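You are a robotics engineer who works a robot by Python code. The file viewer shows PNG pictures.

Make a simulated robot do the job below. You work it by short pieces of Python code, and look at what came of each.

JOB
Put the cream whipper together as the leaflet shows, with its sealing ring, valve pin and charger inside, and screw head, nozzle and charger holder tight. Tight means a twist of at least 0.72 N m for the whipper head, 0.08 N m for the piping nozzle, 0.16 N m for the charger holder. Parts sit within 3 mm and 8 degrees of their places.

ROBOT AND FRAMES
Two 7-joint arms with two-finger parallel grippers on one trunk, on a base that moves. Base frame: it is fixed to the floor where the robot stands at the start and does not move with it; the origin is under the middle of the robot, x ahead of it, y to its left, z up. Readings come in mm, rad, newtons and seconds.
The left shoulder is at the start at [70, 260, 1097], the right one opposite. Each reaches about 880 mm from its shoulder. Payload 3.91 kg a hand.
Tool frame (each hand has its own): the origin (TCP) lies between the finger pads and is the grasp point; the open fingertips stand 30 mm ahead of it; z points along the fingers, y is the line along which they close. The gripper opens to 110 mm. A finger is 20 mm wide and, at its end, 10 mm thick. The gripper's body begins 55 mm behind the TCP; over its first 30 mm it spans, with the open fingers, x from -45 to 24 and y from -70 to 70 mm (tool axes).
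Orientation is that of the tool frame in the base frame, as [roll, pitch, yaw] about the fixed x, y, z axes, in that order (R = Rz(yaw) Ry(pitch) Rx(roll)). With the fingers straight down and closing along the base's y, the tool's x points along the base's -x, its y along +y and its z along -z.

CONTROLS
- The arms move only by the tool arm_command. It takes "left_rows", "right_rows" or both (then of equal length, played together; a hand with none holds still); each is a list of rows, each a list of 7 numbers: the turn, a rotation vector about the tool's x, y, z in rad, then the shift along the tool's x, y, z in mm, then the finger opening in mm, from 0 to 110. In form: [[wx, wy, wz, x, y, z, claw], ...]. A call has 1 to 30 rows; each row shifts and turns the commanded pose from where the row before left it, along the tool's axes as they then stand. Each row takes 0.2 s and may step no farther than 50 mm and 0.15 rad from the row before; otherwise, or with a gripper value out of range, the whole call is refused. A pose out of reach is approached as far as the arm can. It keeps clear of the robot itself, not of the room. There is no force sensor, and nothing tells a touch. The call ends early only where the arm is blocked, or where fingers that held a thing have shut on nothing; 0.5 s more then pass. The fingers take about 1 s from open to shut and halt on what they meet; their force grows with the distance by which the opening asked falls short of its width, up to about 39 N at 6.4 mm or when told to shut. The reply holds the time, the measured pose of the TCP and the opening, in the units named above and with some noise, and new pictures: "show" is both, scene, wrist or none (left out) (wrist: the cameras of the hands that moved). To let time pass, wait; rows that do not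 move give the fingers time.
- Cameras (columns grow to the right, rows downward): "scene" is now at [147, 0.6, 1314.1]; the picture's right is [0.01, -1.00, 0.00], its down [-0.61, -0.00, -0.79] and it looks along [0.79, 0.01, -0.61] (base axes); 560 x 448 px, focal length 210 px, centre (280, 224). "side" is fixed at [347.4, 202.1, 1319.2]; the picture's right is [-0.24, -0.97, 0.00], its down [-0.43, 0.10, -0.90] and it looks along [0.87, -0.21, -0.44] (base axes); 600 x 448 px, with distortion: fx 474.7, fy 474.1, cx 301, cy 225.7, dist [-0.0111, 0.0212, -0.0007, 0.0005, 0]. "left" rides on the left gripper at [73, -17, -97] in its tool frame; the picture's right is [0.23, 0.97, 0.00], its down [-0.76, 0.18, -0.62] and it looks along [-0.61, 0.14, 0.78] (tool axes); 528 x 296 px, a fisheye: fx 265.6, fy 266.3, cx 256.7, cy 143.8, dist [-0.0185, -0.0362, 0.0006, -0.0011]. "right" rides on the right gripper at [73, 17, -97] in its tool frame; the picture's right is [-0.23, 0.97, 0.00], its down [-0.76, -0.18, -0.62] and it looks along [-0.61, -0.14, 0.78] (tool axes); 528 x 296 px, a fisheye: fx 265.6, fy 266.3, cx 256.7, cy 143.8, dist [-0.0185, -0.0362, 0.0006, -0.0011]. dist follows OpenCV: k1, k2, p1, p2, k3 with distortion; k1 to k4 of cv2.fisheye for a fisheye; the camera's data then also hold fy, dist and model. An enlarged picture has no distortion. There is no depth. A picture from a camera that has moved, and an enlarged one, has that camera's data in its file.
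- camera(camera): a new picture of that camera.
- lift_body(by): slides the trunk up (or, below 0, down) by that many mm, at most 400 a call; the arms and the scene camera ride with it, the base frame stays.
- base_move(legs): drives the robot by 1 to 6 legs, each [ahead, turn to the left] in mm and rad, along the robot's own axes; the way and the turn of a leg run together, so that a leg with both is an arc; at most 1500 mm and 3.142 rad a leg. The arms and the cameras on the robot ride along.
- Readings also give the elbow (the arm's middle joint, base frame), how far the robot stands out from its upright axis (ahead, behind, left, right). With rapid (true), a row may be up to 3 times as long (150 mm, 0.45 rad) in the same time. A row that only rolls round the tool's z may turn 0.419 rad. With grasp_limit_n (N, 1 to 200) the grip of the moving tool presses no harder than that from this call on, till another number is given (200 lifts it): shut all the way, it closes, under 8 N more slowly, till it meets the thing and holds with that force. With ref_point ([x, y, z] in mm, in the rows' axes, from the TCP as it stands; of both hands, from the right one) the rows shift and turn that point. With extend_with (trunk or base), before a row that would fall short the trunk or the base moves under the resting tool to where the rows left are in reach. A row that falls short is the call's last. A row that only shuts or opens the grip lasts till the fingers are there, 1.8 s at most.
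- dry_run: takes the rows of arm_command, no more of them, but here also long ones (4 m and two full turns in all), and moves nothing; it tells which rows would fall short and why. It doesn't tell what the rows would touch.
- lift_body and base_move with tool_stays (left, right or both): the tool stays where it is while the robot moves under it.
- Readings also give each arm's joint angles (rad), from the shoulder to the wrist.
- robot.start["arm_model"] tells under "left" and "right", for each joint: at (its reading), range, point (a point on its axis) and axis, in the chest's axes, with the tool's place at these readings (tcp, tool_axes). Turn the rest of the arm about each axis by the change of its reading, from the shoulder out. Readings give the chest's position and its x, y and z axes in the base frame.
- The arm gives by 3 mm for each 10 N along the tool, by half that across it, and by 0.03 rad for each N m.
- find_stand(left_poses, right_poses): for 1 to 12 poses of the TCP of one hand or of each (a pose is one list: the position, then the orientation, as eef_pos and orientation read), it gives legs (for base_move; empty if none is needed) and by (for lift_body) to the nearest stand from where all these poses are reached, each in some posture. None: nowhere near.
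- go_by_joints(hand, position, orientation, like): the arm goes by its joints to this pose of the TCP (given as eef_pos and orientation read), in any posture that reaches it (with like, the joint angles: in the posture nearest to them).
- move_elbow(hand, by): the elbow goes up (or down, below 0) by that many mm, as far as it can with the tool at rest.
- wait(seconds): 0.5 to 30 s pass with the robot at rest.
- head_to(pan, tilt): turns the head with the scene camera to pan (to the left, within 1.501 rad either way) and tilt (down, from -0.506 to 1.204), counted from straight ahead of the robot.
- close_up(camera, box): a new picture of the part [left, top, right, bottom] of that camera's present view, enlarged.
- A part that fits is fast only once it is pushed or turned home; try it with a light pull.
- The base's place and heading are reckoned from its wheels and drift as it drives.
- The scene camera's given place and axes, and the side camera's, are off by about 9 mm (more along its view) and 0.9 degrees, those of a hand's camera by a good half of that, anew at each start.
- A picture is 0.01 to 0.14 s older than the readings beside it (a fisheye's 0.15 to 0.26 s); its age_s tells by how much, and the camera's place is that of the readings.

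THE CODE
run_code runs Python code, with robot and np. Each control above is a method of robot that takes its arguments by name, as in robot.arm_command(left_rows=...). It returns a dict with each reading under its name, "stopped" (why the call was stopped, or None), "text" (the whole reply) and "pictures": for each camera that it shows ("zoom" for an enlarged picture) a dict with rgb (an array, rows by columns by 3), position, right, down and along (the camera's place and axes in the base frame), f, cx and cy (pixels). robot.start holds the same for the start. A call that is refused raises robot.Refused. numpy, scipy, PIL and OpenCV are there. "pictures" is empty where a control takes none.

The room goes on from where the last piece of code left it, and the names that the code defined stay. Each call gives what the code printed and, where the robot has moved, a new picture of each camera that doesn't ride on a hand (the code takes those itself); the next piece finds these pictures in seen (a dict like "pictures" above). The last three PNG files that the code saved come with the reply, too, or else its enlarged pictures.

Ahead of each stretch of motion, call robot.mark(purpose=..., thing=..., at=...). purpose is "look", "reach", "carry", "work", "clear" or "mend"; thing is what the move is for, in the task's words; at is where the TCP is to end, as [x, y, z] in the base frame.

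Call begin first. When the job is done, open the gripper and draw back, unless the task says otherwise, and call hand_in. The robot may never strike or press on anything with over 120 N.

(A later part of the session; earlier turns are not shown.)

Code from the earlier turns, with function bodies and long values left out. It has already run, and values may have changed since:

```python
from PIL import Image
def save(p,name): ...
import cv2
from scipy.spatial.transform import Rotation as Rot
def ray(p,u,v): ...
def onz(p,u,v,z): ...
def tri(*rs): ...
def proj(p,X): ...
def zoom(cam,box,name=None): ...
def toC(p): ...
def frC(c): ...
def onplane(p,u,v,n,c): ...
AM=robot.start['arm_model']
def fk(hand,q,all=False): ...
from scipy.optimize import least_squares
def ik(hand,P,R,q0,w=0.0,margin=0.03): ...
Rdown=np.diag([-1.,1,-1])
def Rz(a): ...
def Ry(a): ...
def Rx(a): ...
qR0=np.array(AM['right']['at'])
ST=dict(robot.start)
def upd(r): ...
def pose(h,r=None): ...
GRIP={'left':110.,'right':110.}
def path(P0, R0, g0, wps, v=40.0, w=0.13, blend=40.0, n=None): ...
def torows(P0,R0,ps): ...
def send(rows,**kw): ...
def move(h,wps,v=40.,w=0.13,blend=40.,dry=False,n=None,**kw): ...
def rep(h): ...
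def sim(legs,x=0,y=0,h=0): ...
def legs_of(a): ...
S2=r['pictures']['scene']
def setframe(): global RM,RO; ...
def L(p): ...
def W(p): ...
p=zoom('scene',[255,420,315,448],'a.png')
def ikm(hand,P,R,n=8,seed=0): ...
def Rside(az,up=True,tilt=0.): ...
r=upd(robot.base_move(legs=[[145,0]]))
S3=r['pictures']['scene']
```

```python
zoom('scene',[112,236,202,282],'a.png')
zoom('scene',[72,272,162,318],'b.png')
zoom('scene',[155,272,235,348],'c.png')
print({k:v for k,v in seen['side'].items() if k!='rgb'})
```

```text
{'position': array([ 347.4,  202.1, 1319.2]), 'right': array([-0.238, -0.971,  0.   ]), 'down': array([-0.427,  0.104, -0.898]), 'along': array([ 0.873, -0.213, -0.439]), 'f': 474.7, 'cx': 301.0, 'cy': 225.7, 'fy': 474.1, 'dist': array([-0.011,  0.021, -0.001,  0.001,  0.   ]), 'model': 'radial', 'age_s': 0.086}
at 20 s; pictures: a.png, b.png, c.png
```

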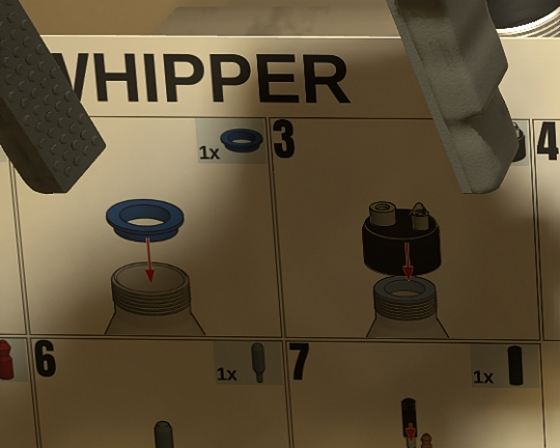

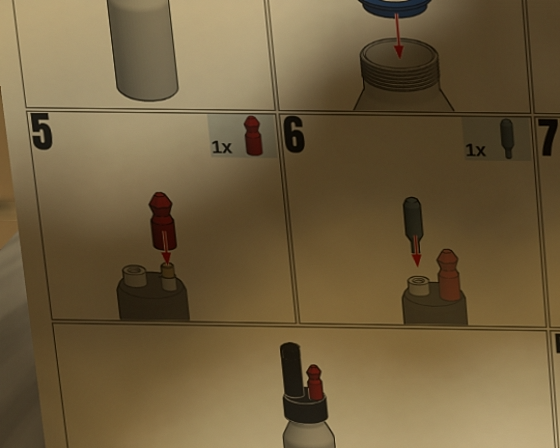

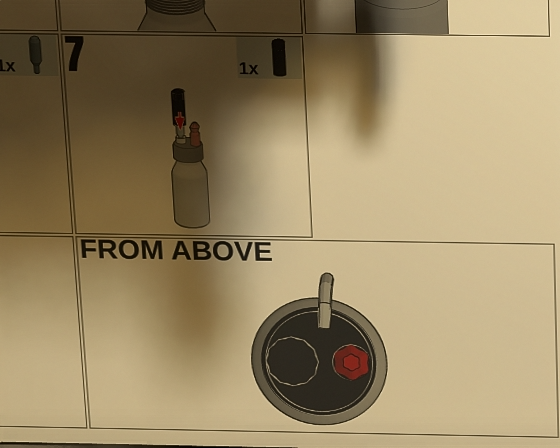

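```python
T2=zoom('scene',[293,232,373,310],'a.png')
B2=zoom('scene',[180,205,220,237],'b.png')
pl=robot.camera(camera='left')['pictures']['left']; pr=robot.camera(camera='right')['pictures']['right']
Image.fromarray(np.vstack([pl['rgb'],pr['rgb']])).resize((1056,1184),Image.LANCZOS).save('c.png')
print({k:v for k,v in pr.items() if k!='rgb'})
```

```text
{'position': array([1187.5, -486.3, 1259.9]), 'right': array([-0.774,  0.633,  0.001]), 'down': array([0.495, 0.604, 0.624]), 'along': array([ 0.395,  0.483, -0.781]), 'f': 265.6, 'cx': 256.7, 'cy': 143.8, 'fy': 266.3, 'dist': array([-0.018, -0.036,  0.001, -0.001]), 'model': 'fisheye', 'age_s': 0.184}
at 20 s; pictures: a.png, b.png, c.png
```

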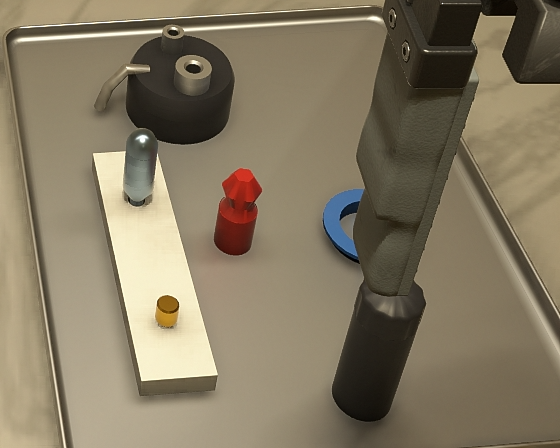

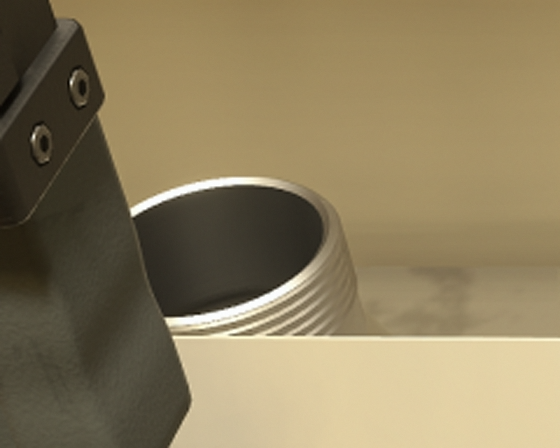

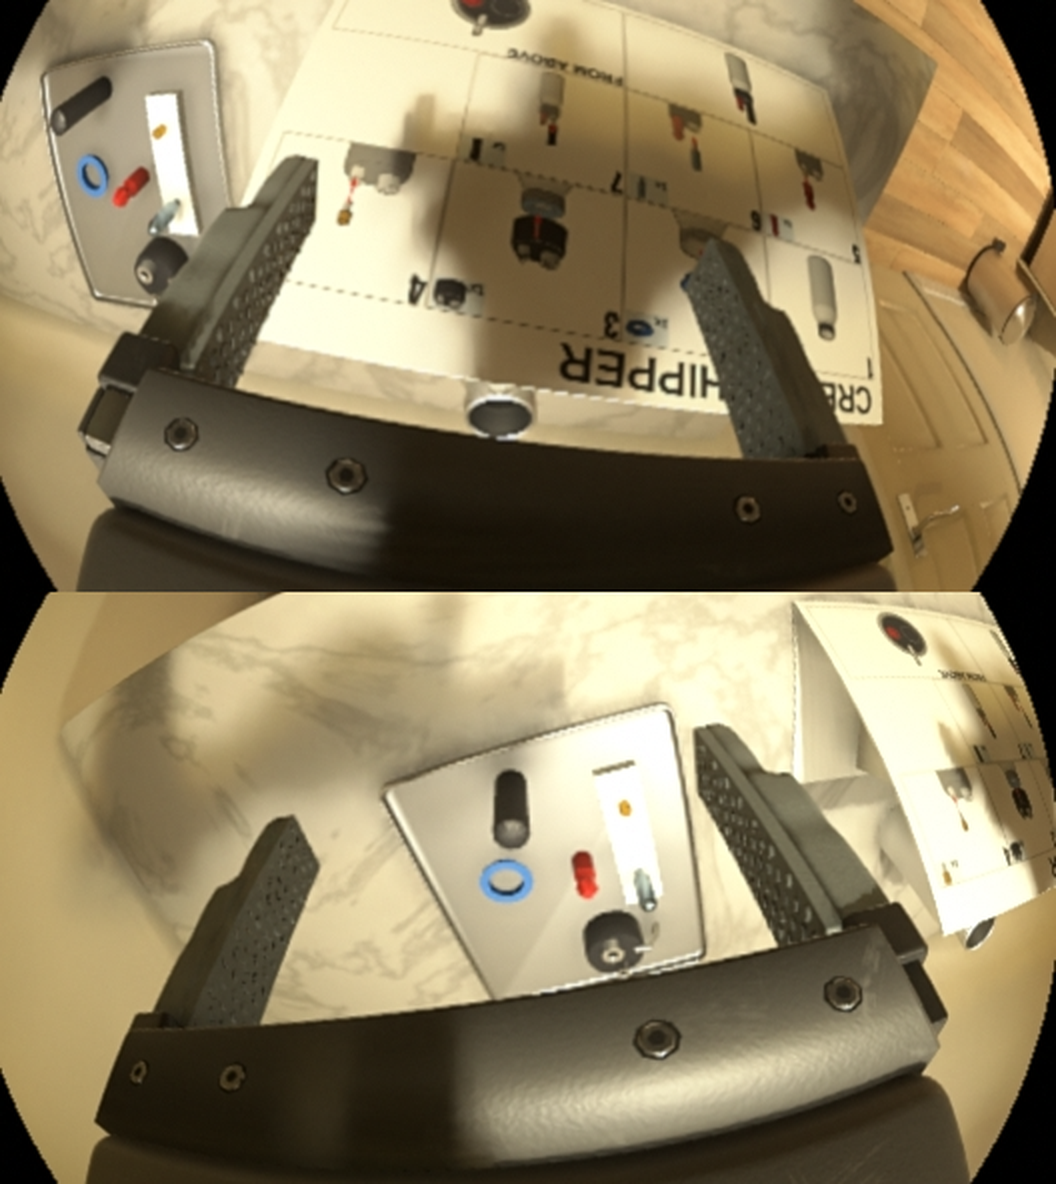

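```python
R1=zoom('right',[215,75,385,197],'a.png')
L1=zoom('left',[10,30,130,150],'b.png')
D1=zoom('side',[315,160,445,257],'c.png')
print([ (p['rgb'].shape,p['f'],p['cx'],p['cy']) for p in (R1,L1,D1)])
print({k:v for k,v in R1.items() if k!='rgb'}); print([float(x) for x in R1['along']], ST['right_orientation'])
```

```text
[((528, 528, 3), 747.4, 121.2, 289.6), ((528, 528, 3), 402.6, 737.5, 426.0), ((447, 600, 3), 2182.7, -63.4, 302.4)]
{'position': array([1187.5, -486.3, 1259.9]), 'right': array([-0.774,  0.633,  0.001]), 'down': array([0.495, 0.604, 0.624]), 'along': array([ 0.395,  0.483, -0.781]), 'f': 747.4, 'cx': 121.2, 'cy': 289.6, 'age_s': 0.184}
[0.3951, 0.4832, -0.7813] [3.14, 0.002, -2.027]
at 20 s; pictures: a.png, b.png, c.png
```

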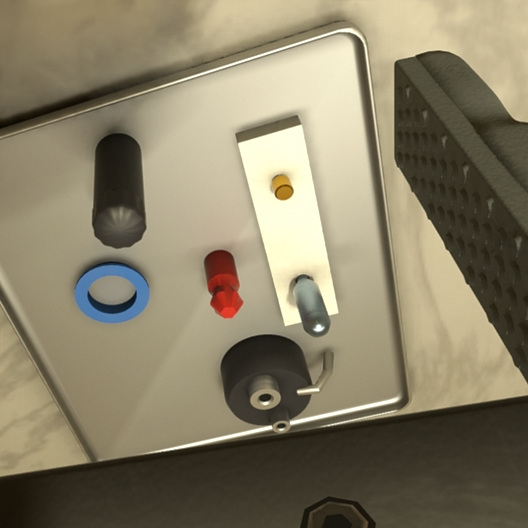

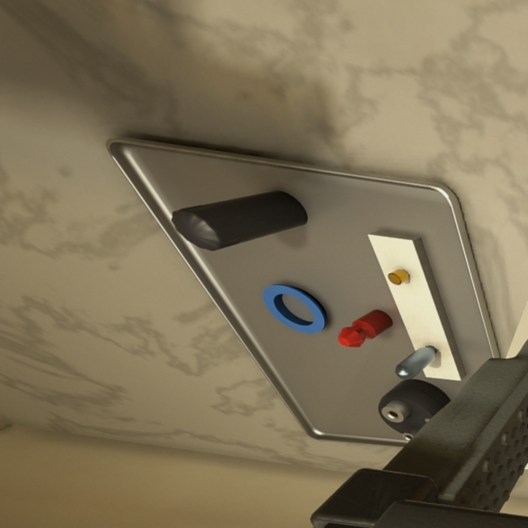

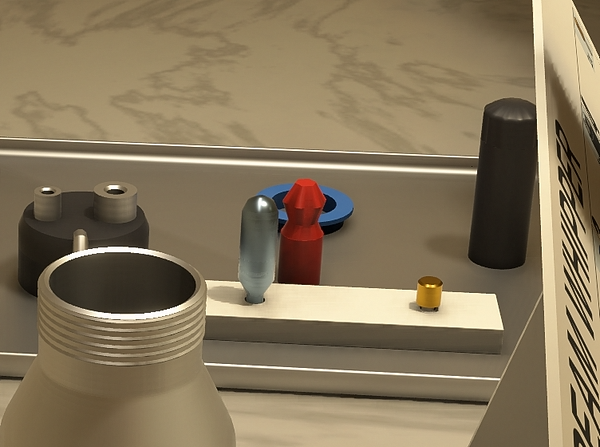

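```python
L2=zoom('left',[206,182,294,232],'a.png')
D2=zoom('side',[260,205,420,345],'b.png')
D3=zoom('side',[475,90,575,165],'c.png')
```

```text
at 20 s; pictures: a.png, b.png, c.png
```

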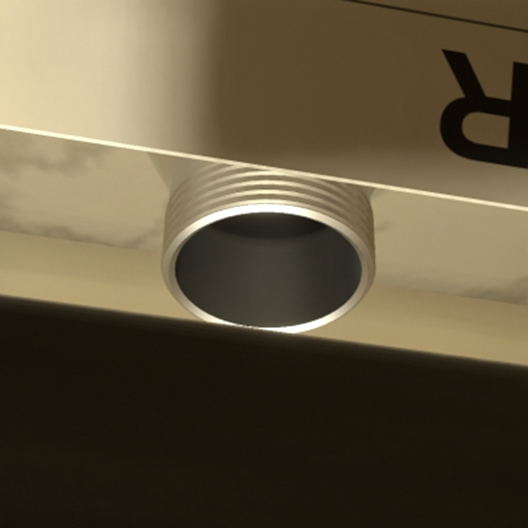

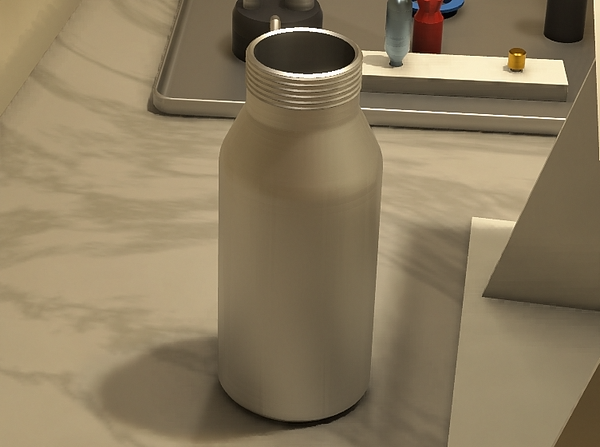

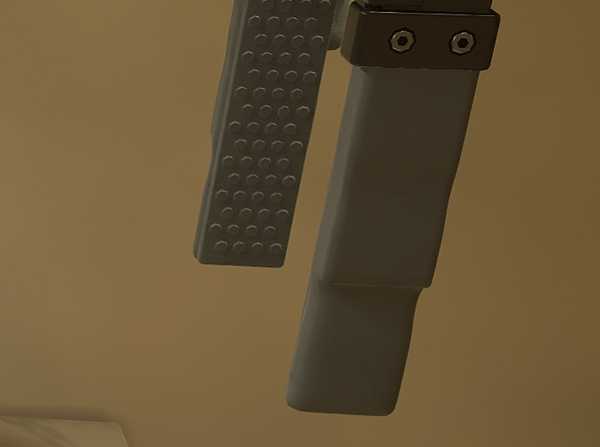

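```python
def tile(ps,name):
    H=max(p['rgb'].shape[0] for p in ps)
    Image.fromarray(np.hstack([np.pad(p['rgb'],((0,H-p['rgb'].shape[0]),(0,0),(0,0))) for p in ps])).save(name)
RF1=zoom('right',[120,100,180,160]); RF2=zoom('right',[330,55,390,115]); tile([RF1,RF2],'a.png')
LF1=zoom('left',[120,65,180,125]); LF2=zoom('left',[325,108,385,168]); tile([LF1,LF2],'b.png')
SF1=zoom('scene',[420,258,460,290]); SF2=zoom('scene',[98,228,138,260]); tile([SF1,SF2],'c.png')
```

```text
at 20 s; pictures: a.png, b.png, c.png
```

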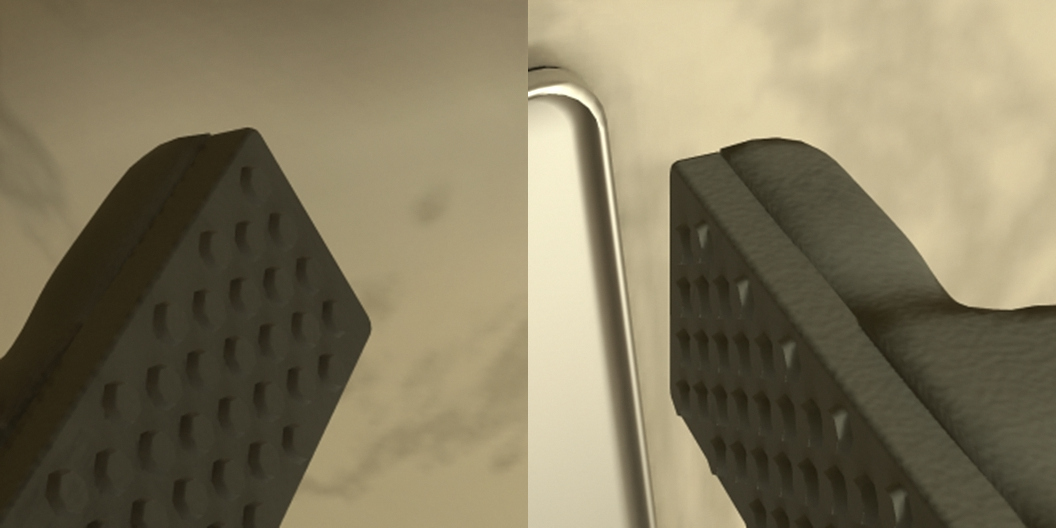

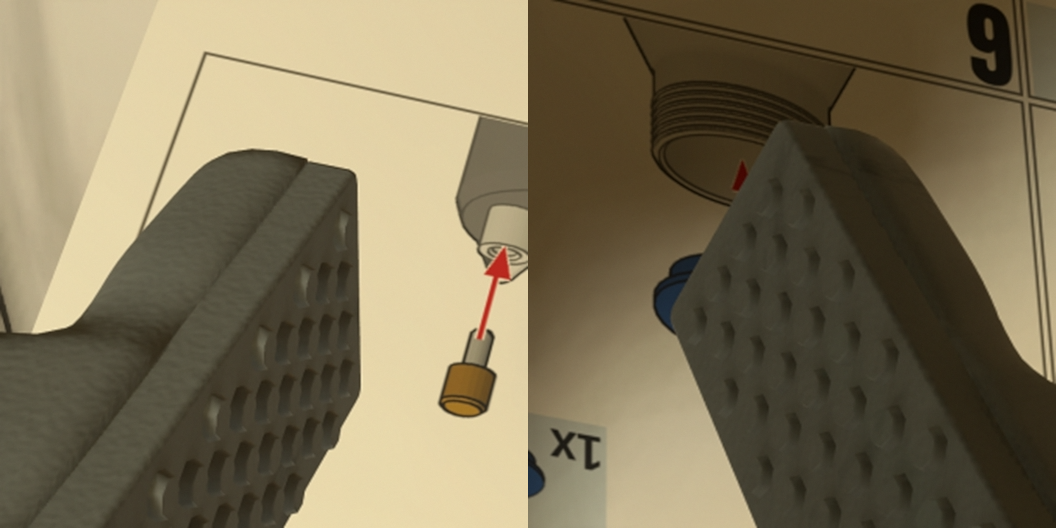

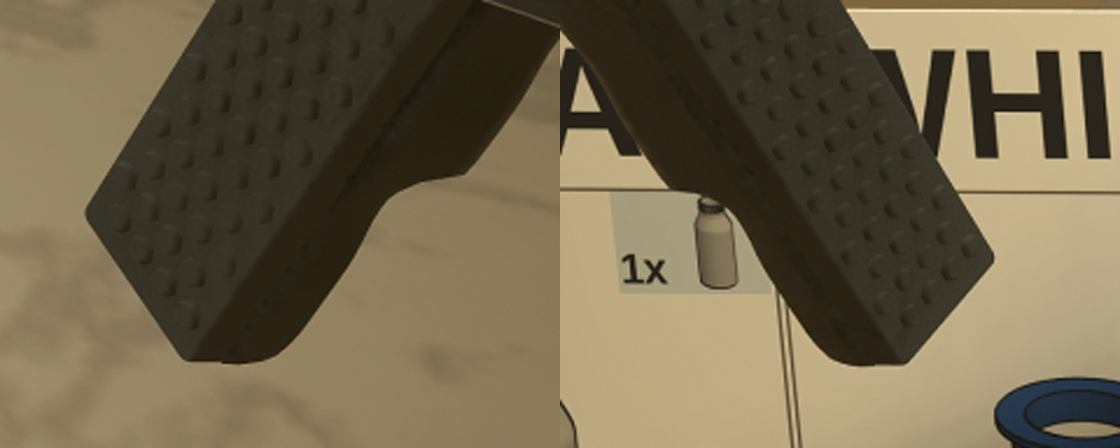

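```python
OBS=[]
def ob(cam,p,**pts):
    for k,v in pts.items(): OBS.append((cam,p,v[0],v[1],k,v[2] if len(v)>2 else 0.6))
def obf(cam,p,h,sx,sy,u,v,sig=0.4):
    P,R=pose(h); OBS.append((cam,p,u,v,(P,R,sx,sy,ST[h+'_gripper_width']),sig))
CAL={c:np.zeros(6) for c in('scene','left','right','side')}; FG=np.array([10.,0,30]); PT={}
def cal(p,cam,x=None):
    x=CAL[cam] if x is None else x
    M=np.stack([p['right'],p['down'],p['along']],1); M2=M@Rot.from_rotvec(x[:3]).as_matrix()
    q=dict(p); q['position']=np.array(p['position'])+M@x[3:]; q['right'],q['down'],q['along']=M2.T; return q
def BA(verbose=True):
    global FG
    names=sorted({o[4] for o in OBS if isinstance(o[4],str)}); cams=list(CAL)
    for n in names:
        if n not in PT: PT[n]=tri(*[ray(cal(o[1],o[0]),o[2],o[3]) for o in OBS if isinstance(o[4],str) and o[4]==n])[0]
    x0=np.r_[np.concatenate([CAL[c] for c in cams]),FG,np.concatenate([PT[n] for n in names])]
    sg={'scene':[.01]*3+[5,5,8],'left':[.006]*3+[3,3,4],'right':[.006]*3+[3,3,4],'side':[.03]*3+[60]*3}
    Ms=np.array([np.stack([o[1]['right'],o[1]['down'],o[1]['along']],1) for o in OBS]); Os=np.array([o[1]['position'] for o in OBS])
    ds=np.array([ray(o[1],o[2],o[3])[1]@M for o,M in zip(OBS,Ms)]); ci=np.array([cams.index(o[0]) for o in OBS]); sig=np.array([o[5] for o in OBS])
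    def f(x):
        c=x[:24].reshape(4,6); fg=x[24:27]; pts=x[27:].reshape(-1,3); Rc=Rot.from_rotvec(c[:,:3]).as_matrix()
        X=np.array([pts[names.index(o[4])] if isinstance(o[4],str) else o[4][0]+o[4][1]@[o[4][2]*fg[0],o[4][3]*(o[4][4]/2+fg[1]),fg[2]] for o in OBS])
        Xc=np.einsum('ni,nij->nj',X-Os,Ms)-c[ci,3:]; d=np.einsum('nij,nj->ni',Rc[ci],ds)
        return np.r_[(np.cross(Xc,d)/sig[:,None]).ravel(),np.concatenate([c[i]/sg[k] for i,k in enumerate(cams)]),(fg-[10,0,30])/[1,.7,.7]]
    s=least_squares(f,x0,loss='soft_l1',f_scale=2,x_scale='jac'); x=s.x
    for i,c in enumerate(cams): CAL[c]=x[6*i:6*i+6]
    FG=x[24:27]
    for i,n in enumerate(names): PT[n]=x[27+3*i:30+3*i]
    res=np.linalg.norm(s.fun[:3*len(OBS)].reshape(-1,3),axis=1)*sig
    if verbose:
        for c in cams: print(c,CAL[c])
        print('FG',FG,'rms',np.sqrt((res**2).mean()).round(2),[(o[0],o[4] if isinstance(o[4],str) else 'f',round(float(e),1)) for o,e in zip(OBS,res) if e>1.0])
        for n in names: print(n,L(PT[n]).round(1))
ob('scene',T2,outp=(173.5,32),inp=(193,67.5),pin=(168,304.5),noz=(243,173.5),bFL=(140.5,380.5),bFR=(217.5,375.5),bBL=(92.5,153.5))
ob('right',R1,outp=(281,426.5),inp=(265,397.5),pin=(283.5,191.5),noz=(228.5,313),bFL=(301.5,124),bFR=(237.5,142.5),bBL=(338.5,313.5),bBR=(284.5,325.5),ring=(112.5,292.5))
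ob('left',L1,inp=(393,413),pin=(394,278),noz=(344,340),bFL=(413,239.5),bFR=(367.5,234),ring=(293.5,309.5),bBL=(459,380))
ob('side',D1,outp=(47.5,189.5),inp=(115,189),pin=(430,280.5),noz=(305.5,181.5),bFL=(503.5,330),bFR=(496.5,294),ring=(305,204),mouth=(122,280.5))
ob('left',L2,mouth=(268.5,269)); ob('scene',B2,mouth=(207,250,1.5))
obf('right',RF1,'right',1,-1,253,124);obf('right',RF1,'right',-1,-1,373,328);obf('right',RF2,'right',1,1,670-528,161);obf('right',RF2,'right',-1,1,670-528,398)
obf('left',LF1,'left',1,-1,356,170);obf('left',LF1,'left',-1,-1,361,394);obf('left',LF2,'left',1,1,782-528,118);obf('left',LF2,'left',-1,1,668-528,320)
obf('scene',SF1,'right',1,-1,186,362,.6);obf('scene',SF1,'right',-1,-1,83,212,.6)
obf('scene',SF2,'left',1,1,905-560,366,.6);obf('scene',SF2,'left',-1,1,996-560,257,.6)
obf('side',D3,'right',1,-1,283,268,.8);obf('side',D3,'right',-1,-1,199,264,.8)
BA()
```

```text
Traceback (most recent call last):
  File "code21", line 45, in <module>
    BA()
    ~~^^
  File "code21", line 16, in BA
    if n not in PT: PT[n]=tri(*[ray(cal(o[1],o[0]),o[2],o[3]) for o in OBS if isinstance(o[4],str) and o[4]==n])[0]
                          ~~~^^^^^^^^^^^^^^^^^^^^^^^^^^^^^^^^^^^^^^^^^^^^^^^^^^^^^^^^^^^^^^^^^^^^^^^^^^^^^^^^^^^
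  File "code2", line 23, in tri
    x=np.linalg.solve(A,b)
numpy.linalg.LinAlgError: Singular matrix
at 20 s; pictures: none, as the robot has not moved
```

```python
OBS=[o for o in OBS if not(isinstance(o[4],str) and o[4]=='bBR')]
BA()
```

```text
scene [  0.011  -0.004   0.002  -5.132 -10.817  -9.246]
left [ 0.003  0.007 -0.009 -2.181 -1.689 -9.65 ]
right [-0.004 -0.002  0.01   6.345 -0.199 -4.489]
side [   0.006    0.096   -0.195 -188.388   57.892 -123.987]
FG [10.495  5.062 30.341] rms 4.48 [('scene', 'outp', 4.8), ('scene', 'inp', 2.1), ('scene', 'pin', 1.0), ('scene', 'bFR', 1.5), ('right', 'outp', 1.7), ('right', 'inp', 5.0), ('right', 'pin', 1.3), ('right', 'bFL', 3.0), ('right', 'bFR', 3.3), ('right', 'ring', 4.7), ('left', 'inp', 12.3), ('left', 'noz', 1.4), ('left', 'bFL', 4.0), ('left', 'bFR', 6.0), ('side', 'outp', 9.2), ('side', 'inp', 3.2), ('side', 'pin', 2.8), ('side', 'noz', 12.3), ('side', 'bFL', 3.3), ('side', 'bFR', 1.6), ('scene', 'mouth', 11.0), ('scene', 'f', 1.1), ('side', 'f', 13.0), ('side', 'f', 7.1)]
bBL [667.  -60.5 845.9]
bFL [501.4 -72.  856.6]
bFR [ 503.1 -110.6  860.5]
inp [ 731.3 -129.2  855.6]
mouth [702.8 283.4 974.1]
noz [ 612.7 -139.1  886.3]
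outp [ 770.7 -117.   854.5]
pin [542.3 -90.5 863.8]
ring [ 616.2 -220.   842.4]
at 20 s; pictures: none, as the robot has not moved
```

```python
for o in OBS:
    if not isinstance(o[4],str):
        X=o[4][0]+o[4][1]@[o[4][2]*10,o[4][3]*55,30]; print(o[0],proj(o[1],X)[0].round(),o[2],o[3],o[1]['f'])
for n in PT:
    rs=[ray(o[1],o[2],o[3]) for o in OBS if isinstance(o[4],str) and o[4]==n and o[0]!='side']
    x,e=tri(*rs); print(n,L(x),np.round(e,1))
```

```text
right [368. 115.] 253 124 1888.2
right [477. 315.] 373 328 1888.2
right [178. 170.] 142 161 1777.9
right [177. 404.] 142 398 1777.9
left [361. 129.] 356 170 1784.3
left [364. 360.] 361 394 1784.3
left [223.  73.] 254 118 1962.0
left [111. 279.] 140 320 1962.0
scene [125. 250.] 186 362 2933.8
scene [ 22. 101.] 83 212 2933.8
scene [261. 246.] 345 366 2933.8
scene [360. 137.] 436 257 2933.8
side [123.  -6.] 283 268 2819.7
side [66. -8.] 199 264 2819.7
bBL [673.715 -66.327 826.964] [10.3  4.1  6.9]
bFL [512.447 -80.456 825.366] [7.1 3.2 5.3]
bFR [ 515.914 -121.236  826.065] [7.6 2.8 6.2]
inp [ 715.452 -131.186  860.925] [10.   3.8  6.5]
mouth [693.621 280.64  970.369] [9.2 9.2]
noz [ 617.113 -145.948  869.279] [8.5 3.6 5.2]
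outp [ 722.342 -120.854  880.887] [6.9 6.9]
pin [549.27  -97.774 840.714] [8.  3.1 6.1]
ring [ 621.82  -226.457  827.771] [3. 3.]
at 20 s; pictures: none, as the robot has not moved
```

```python
OBS=OBS[:-2]
obf('side',D3,'left',1,-1,283,268,.8);obf('side',D3,'left',-1,-1,199,264,.8)
CAL={c:np.zeros(6) for c in('scene','left','right','side')}; FG=np.array([10.,0,30]); PT={}
BA()
```

```text
scene [  0.004  -0.007   0.006  -3.794 -12.537  -3.87 ]
left [-0.001  0.001  0.002 -1.227 -3.233  0.852]
right [-0.001  0.009  0.004  4.182 -1.028  4.894]
side [  0.004   0.003  -0.006 -46.026  -0.76   20.284]
FG [ 9.829  1.049 29.887] rms 0.44 [('left', 'noz', 1.3), ('left', 'ring', 1.4)]
bBL [665.4 -58.1 842.6]
bFL [508.8 -71.9 840.8]
bFR [ 512.  -111.5  841.5]
inp [ 706.2 -121.5  875.1]
mouth [ 654.2  269.8 1009. ]
noz [ 610.9 -136.   882.7]
outp [ 740.2 -113.2  875.5]
pin [544.9 -89.  855.3]
ring [ 612.9 -215.   837.6]
at 20 s; pictures: none, as the robot has not moved
```

```python
def rayL(cam,p,u,v):
    o,d=ray(cal(p,cam),u,v); return L(o),d@RM
def sil(cam,p,u,v,c):
    o,d=rayL(cam,p,u,v); t=((np.array(c[:2])-o[:2])@d[:2])/(d[:2]@d[:2]); x=o+t*d
    dd=d[:2]/np.linalg.norm(d[:2]); e=x[:2]-np.array(c[:2])
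    return np.array([dd[0]*e[1]-dd[1]*e[0],x[2]]).round(1)
def front(cam,p,u,v,c,r):
    o,d=rayL(cam,p,u,v); e=o[:2]-np.array(c[:2]); A=d[:2]@d[:2];B=e@d[:2];C=e@e-r*r
    t=(-B-np.sqrt(B*B-A*C))/A; return round(float((o+t*d)[2]),1)
def zL(cam,p,u,v,z):
    o,d=rayL(cam,p,u,v); return o+d*(z-o[2])/d[2]
def pj(cam,p,X): return proj(cal(p,cam),[W(x) for x in np.atleast_2d(X)])
def overlay(cam,p,circles=(),pts=(),sc=1):
    im=cv2.resize(p['rgb'],None,fx=sc,fy=sc,interpolation=cv2.INTER_CUBIC).copy()
    for c,r in circles:
        a=np.linspace(0,2*np.pi,41); X=np.array(c)+np.stack([r*np.cos(a),r*np.sin(a),0*a],1)
        for q in (pj(cam,p,X)+.5)*sc-.5: cv2.circle(im,(int(round(q[0])),int(round(q[1]))),1,(0,255,0),-1)
    for X in pts:
        q=(pj(cam,p,X)[0]+.5)*sc-.5; cv2.drawMarker(im,(int(round(q[0])),int(round(q[1]))),(255,0,255),cv2.MARKER_CROSS,12,1)
    return {'rgb':im}
m=L(PT['mouth'])
print('neck',sil('side',D1,38,315,m),sil('side',D1,206,315,m),'inner',sil('side',D1,49,281,m),sil('side',D1,196,281,m))
print('body',sil('side',D2,219,160,m),sil('side',D2,383,160,m),sil('side',D2,218,375,m),sil('side',D2,369,380,m),'bottom',front('side',D2,293,422,m,37))
print('thread bottom',front('side',D1,121,364,m,27))
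hd=zL('scene',T2,181,66,864); print('head',hd,sil('scene',T2,126,95,hd),sil('scene',T2,235,75,hd),sil('side',D1,19,235,hd),sil('side',D1,149,225,hd),'bot',front('scene',T2,178,142,hd,33))
ho=zL('right',R1,119,157,828); print('holder',ho,sil('side',D1,469,255,ho),sil('side',D1,526,258,ho),sil('scene',T2,333,388,ho),sil('scene',T2,391,395,ho),front('side',D1,497,269,ho,15))
rg=L(PT['ring']); print('ring',sil('right',R1,75.5,292,rg),sil('right',R1,149.5,292,rg),sil('side',D1,353.5,208,rg))
```

```text
neck [ 26.9 995.6] [-27.8 998.6] inner [  23.6 1008. ] [ -23.8 1010.5]
body [ 38.7 949.3] [-40.4 954.3] [ 36.8 820.3] [-41.8 823.8] bottom 820.9
thread bottom 992.5
head [ 720.135 -117.036  864.   ] [ 33.  833.7] [-34.  864.6] [ 34.4 849.2] [-32.4 857.5] bot 829.1
holder [ 511.92  -186.376  828.   ] [ 11.5 828. ] [-17.8 830.2] [ 12.9 821.6] [-14.5 835.4] 828.2
ring [-26.5 838.4] [ 26.7 838.6] [-26.6 837.2]
at 20 s; pictures: none, as the robot has not moved
```

```python
D4=seen['side']
def triL(*a): return tri(*[rayL(*x) for x in a])
print('leaflet top R',triL(('scene',S3,243,228.5),('side',D4,431,145),('right',pr,943/2,934/2-296)))
print('leaflet foot R',zL('scene',S3,246,349,824),'plate R',zL('scene',S3,254,285,826),zL('side',D4,394,273,826))
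print('edge',zL('scene',S3,280,400,824),'tray FL',zL('scene',S3,295,317,832),'BL',zL('scene',S3,285,236,832))
print('shelf',triL(('scene',S3,280,73),('scene',S2,280,39)))
def RD(yaw,tilt=0.): return RM@Rz(yaw)@Rdown@Ry(tilt)
def dry(h,wps):
    P0,R0=pose(h); ps=[];P,R,g=P0,R0,GRIP[h]
    for p_,r_,g_ in wps:
        P=P if p_ is None else np.array(p_);R=R if r_ is None else r_;g=g if g_ is None else g_; ps.append((P,R,g))
    return robot.dry_run(**{h+'_rows':torows(P0,R0,ps)})['text']
base=[(W([500,245,1160]),RD(1.5),None),(W([585,265,1150]),RD(2.8),None),(W([600,270,1050]),RD(3.14),None),(W([654,270,1015]),None,None),(W([640,20,1050]),None,None),(W([385,-50,1050]),RD(2.4),None),(W([385,-50,1015]),None,None)]
print(dry('left',base))
for az in(-0.5,-0.8,-1.0):
  for up,t in((True,0),(False,0.3)):
    R=RM@Rside(az,up,t); P=W([385,-50,890])
    print(az,up,t,dry('left',base+[(P-110*R[:,2]+[0,0,60],R,None),(P,R,None)]))
```

```text
leaflet top R (array([ 528.772,   95.882, 1084.98 ]), [1.6029594746190419, 0.10074353577711957, 1.524934650601629])
leaflet foot R [377.502  96.23  824.   ] plate R [566.374  96.329 826.   ] [567.02  95.87 826.  ]
edge [278.322  10.743 824.   ] tray FL [456.604 -29.274 832.   ] BL [799.948  -5.38  832.   ]
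shelf (array([ 660.717,    7.005, 1373.536]), [1.672432521099027, 1.6724325210989384])
left hand would fall short: row 1, 2, 3, 4, 5, 6, 7 (row 1: joint 5, 7 at its end (1 is at the shoulder); short by 87.0 mm and 1.501 rad; another posture of the arm reaches the last pose; with extend_with the robot looks for a place from which the rows are in reach)
-0.5 True 0 left hand would fall short: row 1, 2, 3, 4, 5, 6, 7, 8, 9 (row 1: joint 5, 7 at its end (1 is at the shoulder); short by 87.0 mm and 1.501 rad; another posture of the arm reaches the last pose; with extend_with the robot looks for a place from which the rows are in reach)
-0.5 False 0.3 left hand would fall short: row 1, 2, 3, 4, 5, 6, 7, 8, 9 (row 1: joint 5, 7 at its end (1 is at the shoulder); short by 87.0 mm and 1.501 rad; another posture of the arm reaches the last pose; with extend_with the robot looks for a place from which the rows are in reach)
-0.8 True 0 left hand would fall short: row 1, 2, 3, 4, 5, 6, 7, 8, 9 (row 1: joint 5, 7 at its end (1 is at the shoulder); short by 87.0 mm and 1.501 rad; another posture of the arm reaches the last pose; with extend_with the robot looks for a place from which the rows are in reach)
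-0.8 False 0.3 left hand would fall short: row 1, 2, 3, 4, 5, 6, 7, 8, 9 (row 1: joint 5, 7 at its end (1 is at the shoulder); short by 87.0 mm and 1.501 rad; another posture of the arm reaches the last pose; with extend_with the robot looks for a place from which the rows are in reach)
-1.0 True 0 left hand would fall short: row 1, 2, 3, 4, 5, 6, 7, 8, 9 (row 1: joint 5, 7 at its end (1 is at the shoulder); short by 87.0 mm and 1.501 rad; another posture of the arm reaches the last pose; with extend_with the robot looks for a place from which the rows are in reach)
-1.0 False 0.3 left hand would fall short: row 1, 2, 3, 4, 5, 6, 7, 8, 9 (row 1: joint 5, 7 at its end (1 is at the shoulder); short by 87.0 mm and 1.501 rad; another posture of the arm reaches the last pose; with extend_with the robot looks for a place from which the rows are in reach)
at 20 s; pictures: scene, side
```

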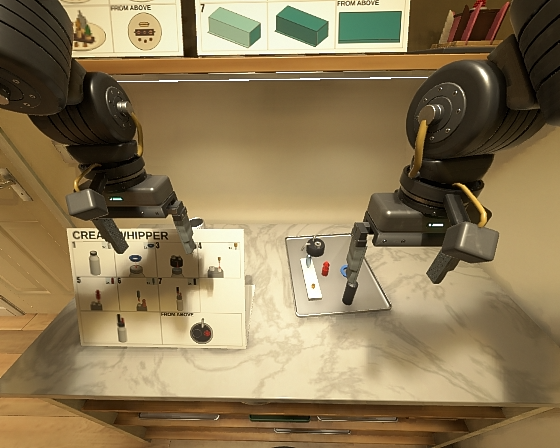

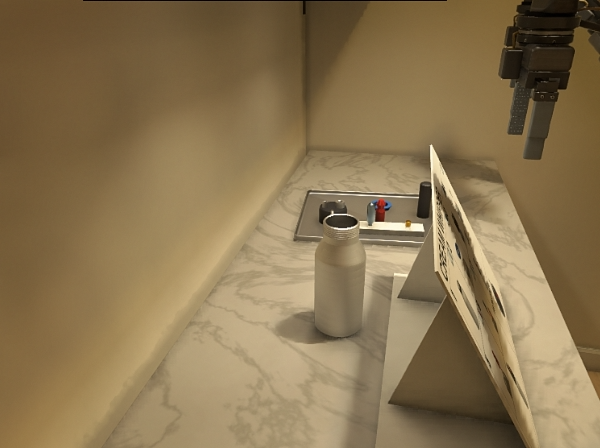

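```python
base=[(W([500,245,1160]),RD(-1.5),None),(W([585,265,1150]),RD(-2.8),None),(W([600,270,1050]),RD(-3.14),None),(W([654,270,1015]),None,None),(W([640,20,1050]),None,None),(W([385,-50,1050]),RD(-3.9),None),(W([385,-50,1015]),None,None),(W([385,-50,1060]),None,None)]
print(dry('left',base))
for az in(-0.3,-0.5,-0.8,-1.0,-1.2):
  for up,t in((True,0),(False,0.3)):
    R=RM@Rside(az,up,t); P=W([385,-50,890])
    print(az,up,t,dry('left',base+[(P-110*R[:,2]+[0,0,60],R,None),(P,R,None)]))
```

```text
left hand would fall short: row 7 (row 7: the arm would meet the other arm; short by 21.0 mm and 0.0 rad; another posture of the arm reaches the last pose; with extend_with the robot looks for a place from which the rows are in reach)
-0.3 True 0 left hand would fall short: row 7, 9, 10 (row 7: the arm would meet the other arm; short by 21.0 mm and 0.0 rad; another posture of the arm reaches the last pose; with extend_with the robot looks for a place from which the rows are in reach)
-0.3 False 0.3 left hand would fall short: row 7, 9, 10 (row 7: the arm would meet the other arm; short by 21.0 mm and 0.0 rad; the last pose is in reach with the trunk moved by 50.0 mm; with extend_with the robot looks for a place from which the rows are in reach)
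-0.5 True 0 left hand would fall short: row 7, 9, 10 (row 7: the arm would meet the other arm; short by 21.0 mm and 0.0 rad; another posture of the arm reaches the last pose; with extend_with the robot looks for a place from which the rows are in reach)
-0.5 False 0.3 left hand would fall short: row 7, 9, 10 (row 7: the arm would meet the other arm; short by 21.0 mm and 0.0 rad; another posture of the arm reaches the last pose; with extend_with the robot looks for a place from which the rows are in reach)
-0.8 True 0 left hand would fall short: row 7, 9, 10 (row 7: the arm would meet the other arm; short by 21.0 mm and 0.0 rad; another posture of the arm reaches the last pose; with extend_with the robot looks for a place from which the rows are in reach)
-0.8 False 0.3 left hand would fall short: row 7, 9, 10 (row 7: the arm would meet the other arm; short by 21.0 mm and 0.0 rad; another posture of the arm reaches the last pose; with extend_with the robot looks for a place from which the rows are in reach)
-1.0 True 0 left hand would fall short: row 7, 9, 10 (row 7: the arm would meet the other arm; short by 21.0 mm and 0.0 rad; another posture of the arm reaches the last pose; with extend_with the robot looks for a place from which the rows are in reach)
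-1.0 False 0.3 left hand would fall short: row 7, 9, 10 (row 7: the arm would meet the other arm; short by 21.0 mm and 0.0 rad; another posture of the arm reaches the last pose; with extend_with the robot looks for a place from which the rows are in reach)
-1.2 True 0 left hand would fall short: row 7, 9, 10 (row 7: the arm would meet the other arm; short by 21.0 mm and 0.0 rad; another posture of the arm reaches the last pose; with extend_with the robot looks for a place from which the rows are in reach)
-1.2 False 0.3 left hand would fall short: row 7, 9 (row 7: the arm would meet the other arm; short by 21.0 mm and 0.0 rad; another posture of the arm reaches the last pose; with extend_with the robot looks for a place from which the rows are in reach)
at 20 s; pictures: scene, side
```

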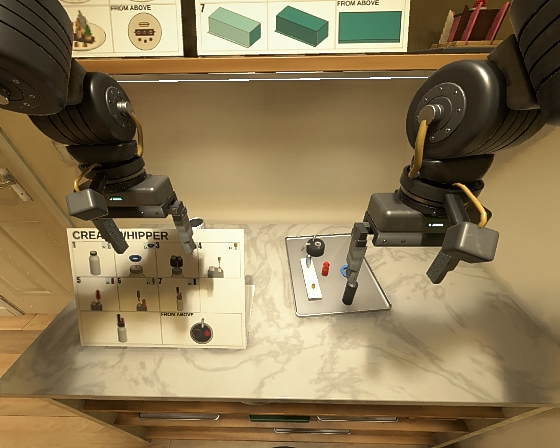

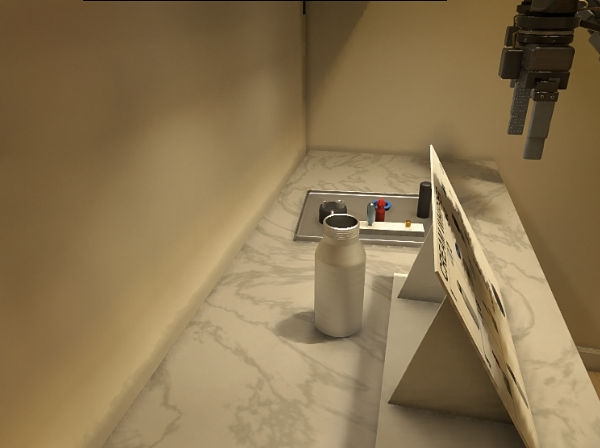

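```python
def chestz(): return ST['chest position'][2]
def ikL(h,Pl,Rw,q0,**k): return ik(h,np.array(Pl,float)-[0,0,chestz()],RM.T@Rw,q0,**k)
q=np.array(ST['left_joint angles'])
for P,R,g in path(*pose('left'),110,base):
    q,e=ikL('left',L(P),R,q)
print('top',q,e); qtop=q
rng=np.random.default_rng(0); rgs=np.array(AM['left']['range'])
for az,up,t in((-0.5,True,0),(-0.8,True,0),(-1.1,True,0),(-0.8,False,0.3),(-1.1,False,0.3)):
    sols=[]
    for i in range(40):
        q,e=ikL('left',[385,-50,890],RM@Rside(az,up,t),rng.uniform(rgs[:,0],rgs[:,1]))
        if e<0.5: sols.append(q)
    sols.sort(key=lambda q:q[0]); print(az,up,t,len(sols))
    for q in sols[::max(1,len(sols)//6)]: print('   ',q,(fk('left',q,True)[2][3]+[0,0,chestz()]).round())
```

```text
top [ 2.357 -0.126 -1.902  1.872 -0.899  0.616 -0.249] 3.7288881609822634e-05
-0.5 True 0 5
    [-0.523 -0.371 -0.452  2.186 -0.23  -0.365  2.686] [-80. 110. 842.]
    [-0.435 -0.229 -0.611  2.187  0.005 -0.362  2.717] [-61. 157. 816.]
    [-0.341 -0.115 -0.758  2.187  0.213 -0.364  2.744] [-34. 195. 798.]
    [ 0.05   0.13  -1.29   2.176  0.876 -0.397  2.827] [ 97. 280. 779.]
    [ 0.243  0.162 -1.537  2.168  1.154 -0.422  2.857] [162. 290. 790.]
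-0.8 True 0 16
    [ 0.833  0.263 -2.157  2.196  1.377 -0.528 -2.972] [334. 333. 894.]
    [ 0.835  0.261 -2.161  2.196  1.382 -0.528 -2.972] [334. 333. 895.]
    [ 0.837  0.26  -2.164  2.196  1.384 -0.528 -2.972] [335. 333. 895.]
    [ 0.837  0.26  -2.164  2.196  1.385 -0.528 -2.972] [335. 332. 895.]
    [ 0.837  0.26  -2.165  2.196  1.386 -0.528 -2.972] [335. 332. 895.]
    [ 0.838  0.26  -2.165  2.196  1.386 -0.529 -2.972] [335. 332. 895.]
    [ 0.84   0.258 -2.168  2.196  1.39  -0.529 -2.972] [335. 332. 896.]
    [ 0.866  0.24  -2.211  2.194  1.436 -0.533 -2.969] [343. 326. 901.]
-1.1 True 0 15
    [-0.089 -0.007 -0.294  2.165 -0.884 -0.367 -2.777] [ 66. 248. 778.]
    [ 0.267  0.441 -1.036  2.177 -0.064 -0.329 -2.667] [179. 397. 820.]
    [ 0.452  0.509 -1.319  2.176  0.188 -0.331 -2.632] [227. 418. 850.]
    [ 0.602  0.528 -1.542  2.174  0.377 -0.336 -2.606] [265. 424. 876.]
    [ 0.712  0.524 -1.703  2.173  0.512 -0.342 -2.588] [291. 423. 895.]
    [ 0.817  0.504 -1.86   2.17   0.646 -0.349 -2.57 ] [316. 417. 914.]
    [ 0.948  0.458 -2.06   2.166  0.823 -0.362 -2.548] [347. 403. 940.]
    [ 1.214  0.236 -2.536  2.15   1.306 -0.412 -2.495] [ 409.  332. 1003.]
-0.8 False 0.3 22
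    [-0.274 -0.371 -0.214  2.329 -0.87  -0.967  0.114] [  4. 117. 812.]
    [-0.214 -0.188 -0.411  2.328 -0.574 -0.97   0.103] [ 19. 177. 790.]
    [-0.003  0.114 -0.818  2.327 -0.003 -0.972  0.081] [ 90. 281. 779.]
    [ 0.073  0.176 -0.938  2.327  0.149 -0.971  0.074] [116. 302. 783.]
    [ 0.117  0.206 -1.005  2.327  0.23  -0.971  0.071] [130. 312. 786.]
    [ 0.399  0.309 -1.405  2.328  0.682 -0.969  0.053] [218. 346. 819.]
    [ 0.58   0.315 -1.651  2.329  0.946 -0.966  0.044] [270. 348. 847.]
    [ 0.727  0.288 -1.853  2.33   1.166 -0.964  0.037] [310. 339. 874.]
-1.1 False 0.3 17
    [ 0.051 -0.15  -0.161  2.28  -1.402 -0.756  0.772] [119. 199. 786.]
    [ 0.084 -0.013 -0.314  2.282 -1.196 -0.751  0.777] [131. 245. 783.]
    [ 0.151  0.139 -0.501  2.283 -0.954 -0.747  0.784] [153. 298. 789.]
    [ 0.336  0.359 -0.861  2.285 -0.541 -0.741  0.798] [209. 371. 822.]
    [ 0.513  0.463 -1.143  2.286 -0.263 -0.739  0.808] [254. 404. 858.]
    [ 0.517  0.464 -1.149  2.286 -0.257 -0.739  0.808] [255. 404. 858.]
    [ 0.664  0.506 -1.366  2.286 -0.061 -0.739  0.816] [288. 417. 889.]
    [ 1.126  0.45  -2.044  2.285  0.541 -0.741  0.838] [382. 400. 993.]
    [ 1.358  0.281 -2.431  2.283  0.94  -0.747  0.852] [ 426.  345. 1056.]
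at 20 s; pictures: none, as the robot has not moved
```

```python
robot.mark(purpose='reach',thing='bottle (left hand) and sealing ring (right hand)',at=list(map(float,W([650,270,1055]))))
r=upd(robot.lift_body(by=80))
def rep(h):
    P,R=pose(h); Rl=RM.T@R
    print(h,L(P).round(1),'zax',Rl[:,2].round(3),'yaw',round(float(np.arctan2(-Rl[1,0],-Rl[0,0])),3),'w',ST[h+'_gripper_width'],'q',ST[h+'_joint angles'],'elb',L(ST[h+'_elbow']).round(),'chest',chestz(),'t',ST['time'])
wl=[(W([565,262,1165]),RD(-2.6),88),(W([650,270,1055]),RD(-np.pi),85)]
wr=[(W([500,-205,1110]),RD(-1.7),85),(W([613,-215,960]),RD(-np.pi),72)]
print(dry('left',wl)); print(dry('right',wr)); rep('left');rep('right')
```

```text
every row is in reach
every row is in reach
left [ 418.6  226.1 1238.2] zax [-0.003 -0.001 -1.   ] yaw 0.0 w 109.9 q [2.426, 0.581, -1.81, 2.066, -1.457, 0.737, 3.011] elb [ 298.  445. 1484.] chest 1238.1 t 22.0
right [ 354.9 -156.2 1242.7] zax [ 0.     0.002 -1.   ] yaw -0.001 w 110.0 q [2.342, 0.476, -1.492, 2.236, -1.443, 0.803, -2.869] elb [ 323. -406. 1484.] chest 1238.1 t 22.0
at 22 s; pictures: scene, side
```

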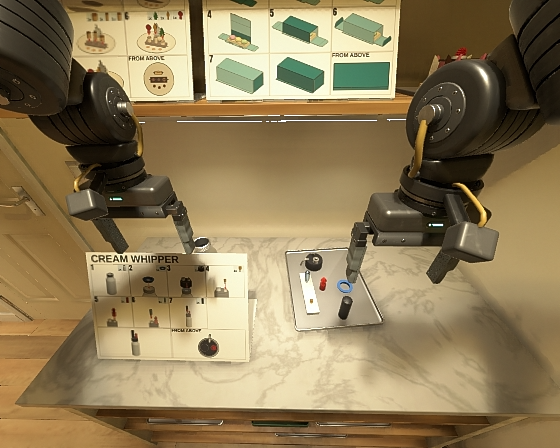

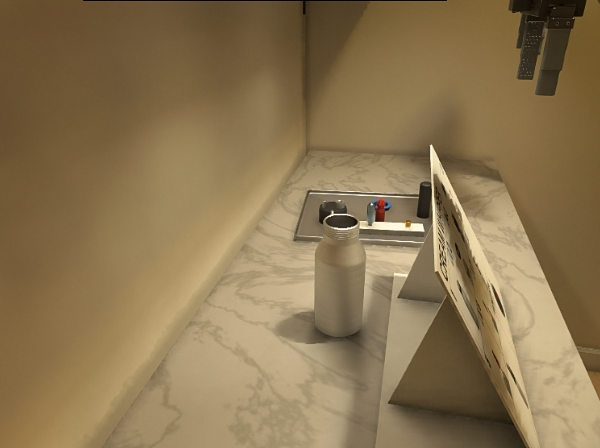

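```python
T3=zoom('scene',[290,248,370,326])
def move2(wl,wr,v=42.,w=0.135,blend=50.,**kw):
    n=max(len(path(*pose(h),GRIP[h],x,v,w,blend)) for h,x in(('left',wl),('right',wr)))
    return send({h:torows(*pose(h),path(*pose(h),GRIP[h],x,v,w,blend,n)) for h,x in(('left',wl),('right',wr))},**kw)
r=move2(wl,wr); rep('left');rep('right')
def cam(c): return robot.camera(camera=c)['pictures'][c]
L3=zoom('left',[170,40,350,220]); R2=zoom('right',[170,0,350,180])
tile([overlay('left',L3,[(L(PT['mouth']),23.7)]),overlay('right',R2,[(L(PT['ring']),26.6)])],'a.png')
pr=cam('right'); Image.fromarray(pr['rgb']).resize((1056,592),Image.LANCZOS).save('b.png'); save(T3,'c.png')
```

```text
left [ 649.   269.6 1056.1] zax [ 0.004 -0.003 -1.   ] yaw 3.141 w 86.1 q [1.991, 0.297, -2.307, 1.171, -1.152, 0.597, -0.719] elb [ 417.  348. 1370.] chest 1238.7 t 27.6
right [ 610.7 -214.8  960.2] zax [-0.     0.001 -1.   ] yaw -3.141 w 72.9 q [1.763, 0.342, -2.042, 1.333, -1.213, 0.272, -0.576] elb [ 435. -359. 1294.] chest 1238.7 t 27.6
at 28 s; pictures: scene, side, a.png, b.png, c.png
```

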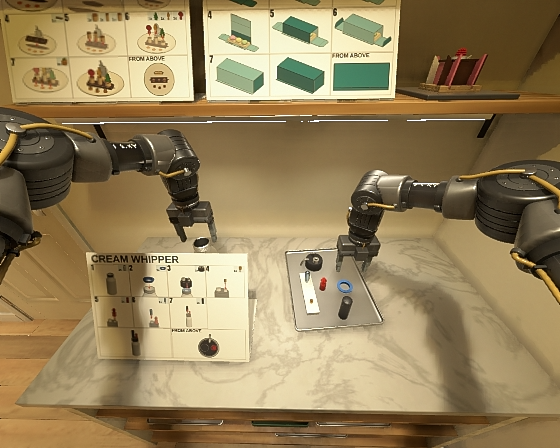

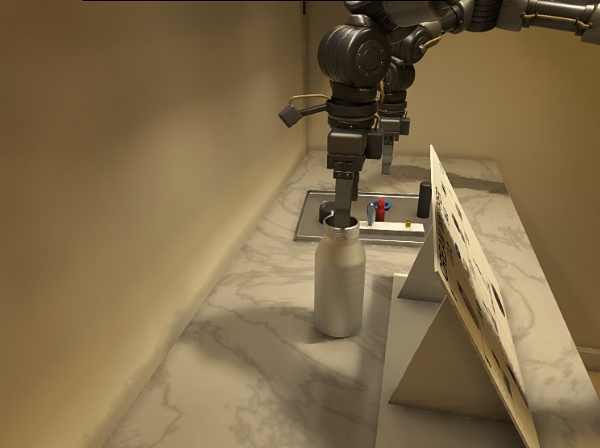

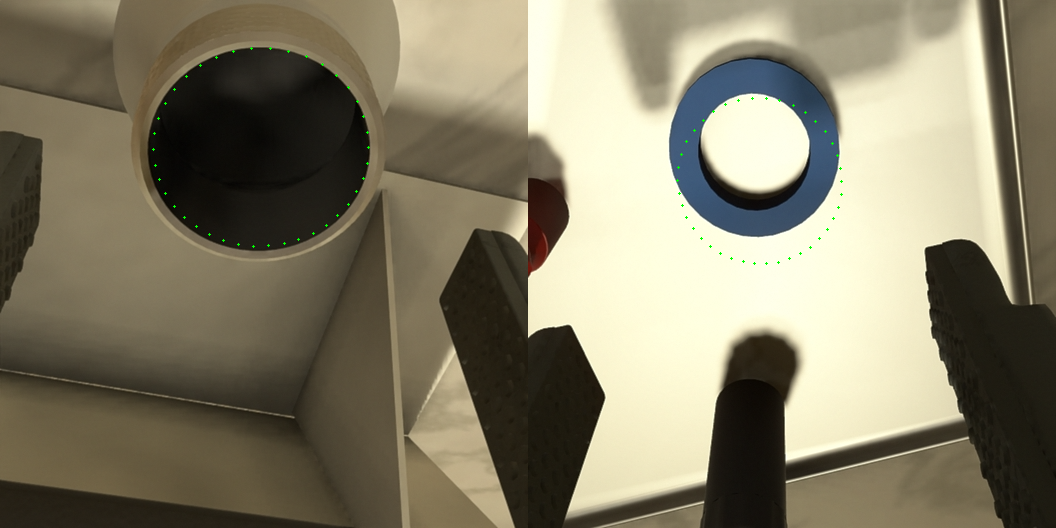

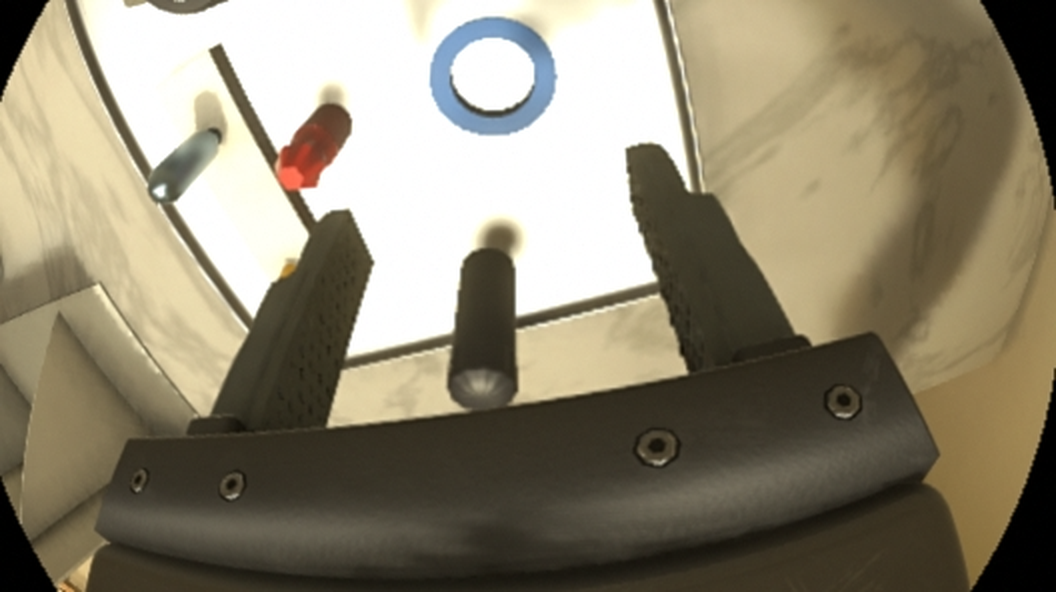

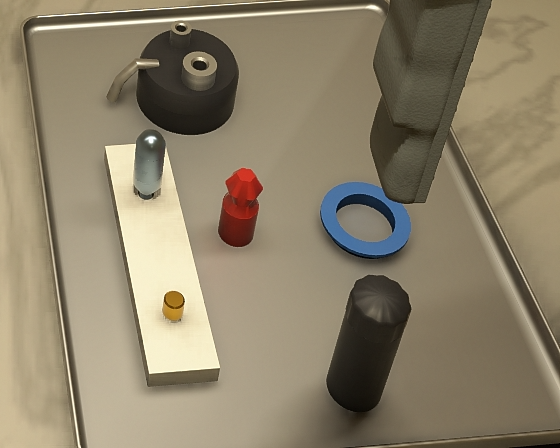

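```python
R3=zoom('right',[60,10,190,110]); T4=zoom('scene',[295,248,375,318]); D5=zoom('side',[335,140,435,215])
tile([R3,T4],'a.png'); 
D6=zoom('side',[295,180,395,255]); tile([D5,D6],'b.png')
S4=zoom('scene',[172,222,224,262]); S5=zoom('scene',[328,250,372,284]); tile([S4,S5],'c.png')
```

```text
at 28 s; pictures: a.png, b.png, c.png
```

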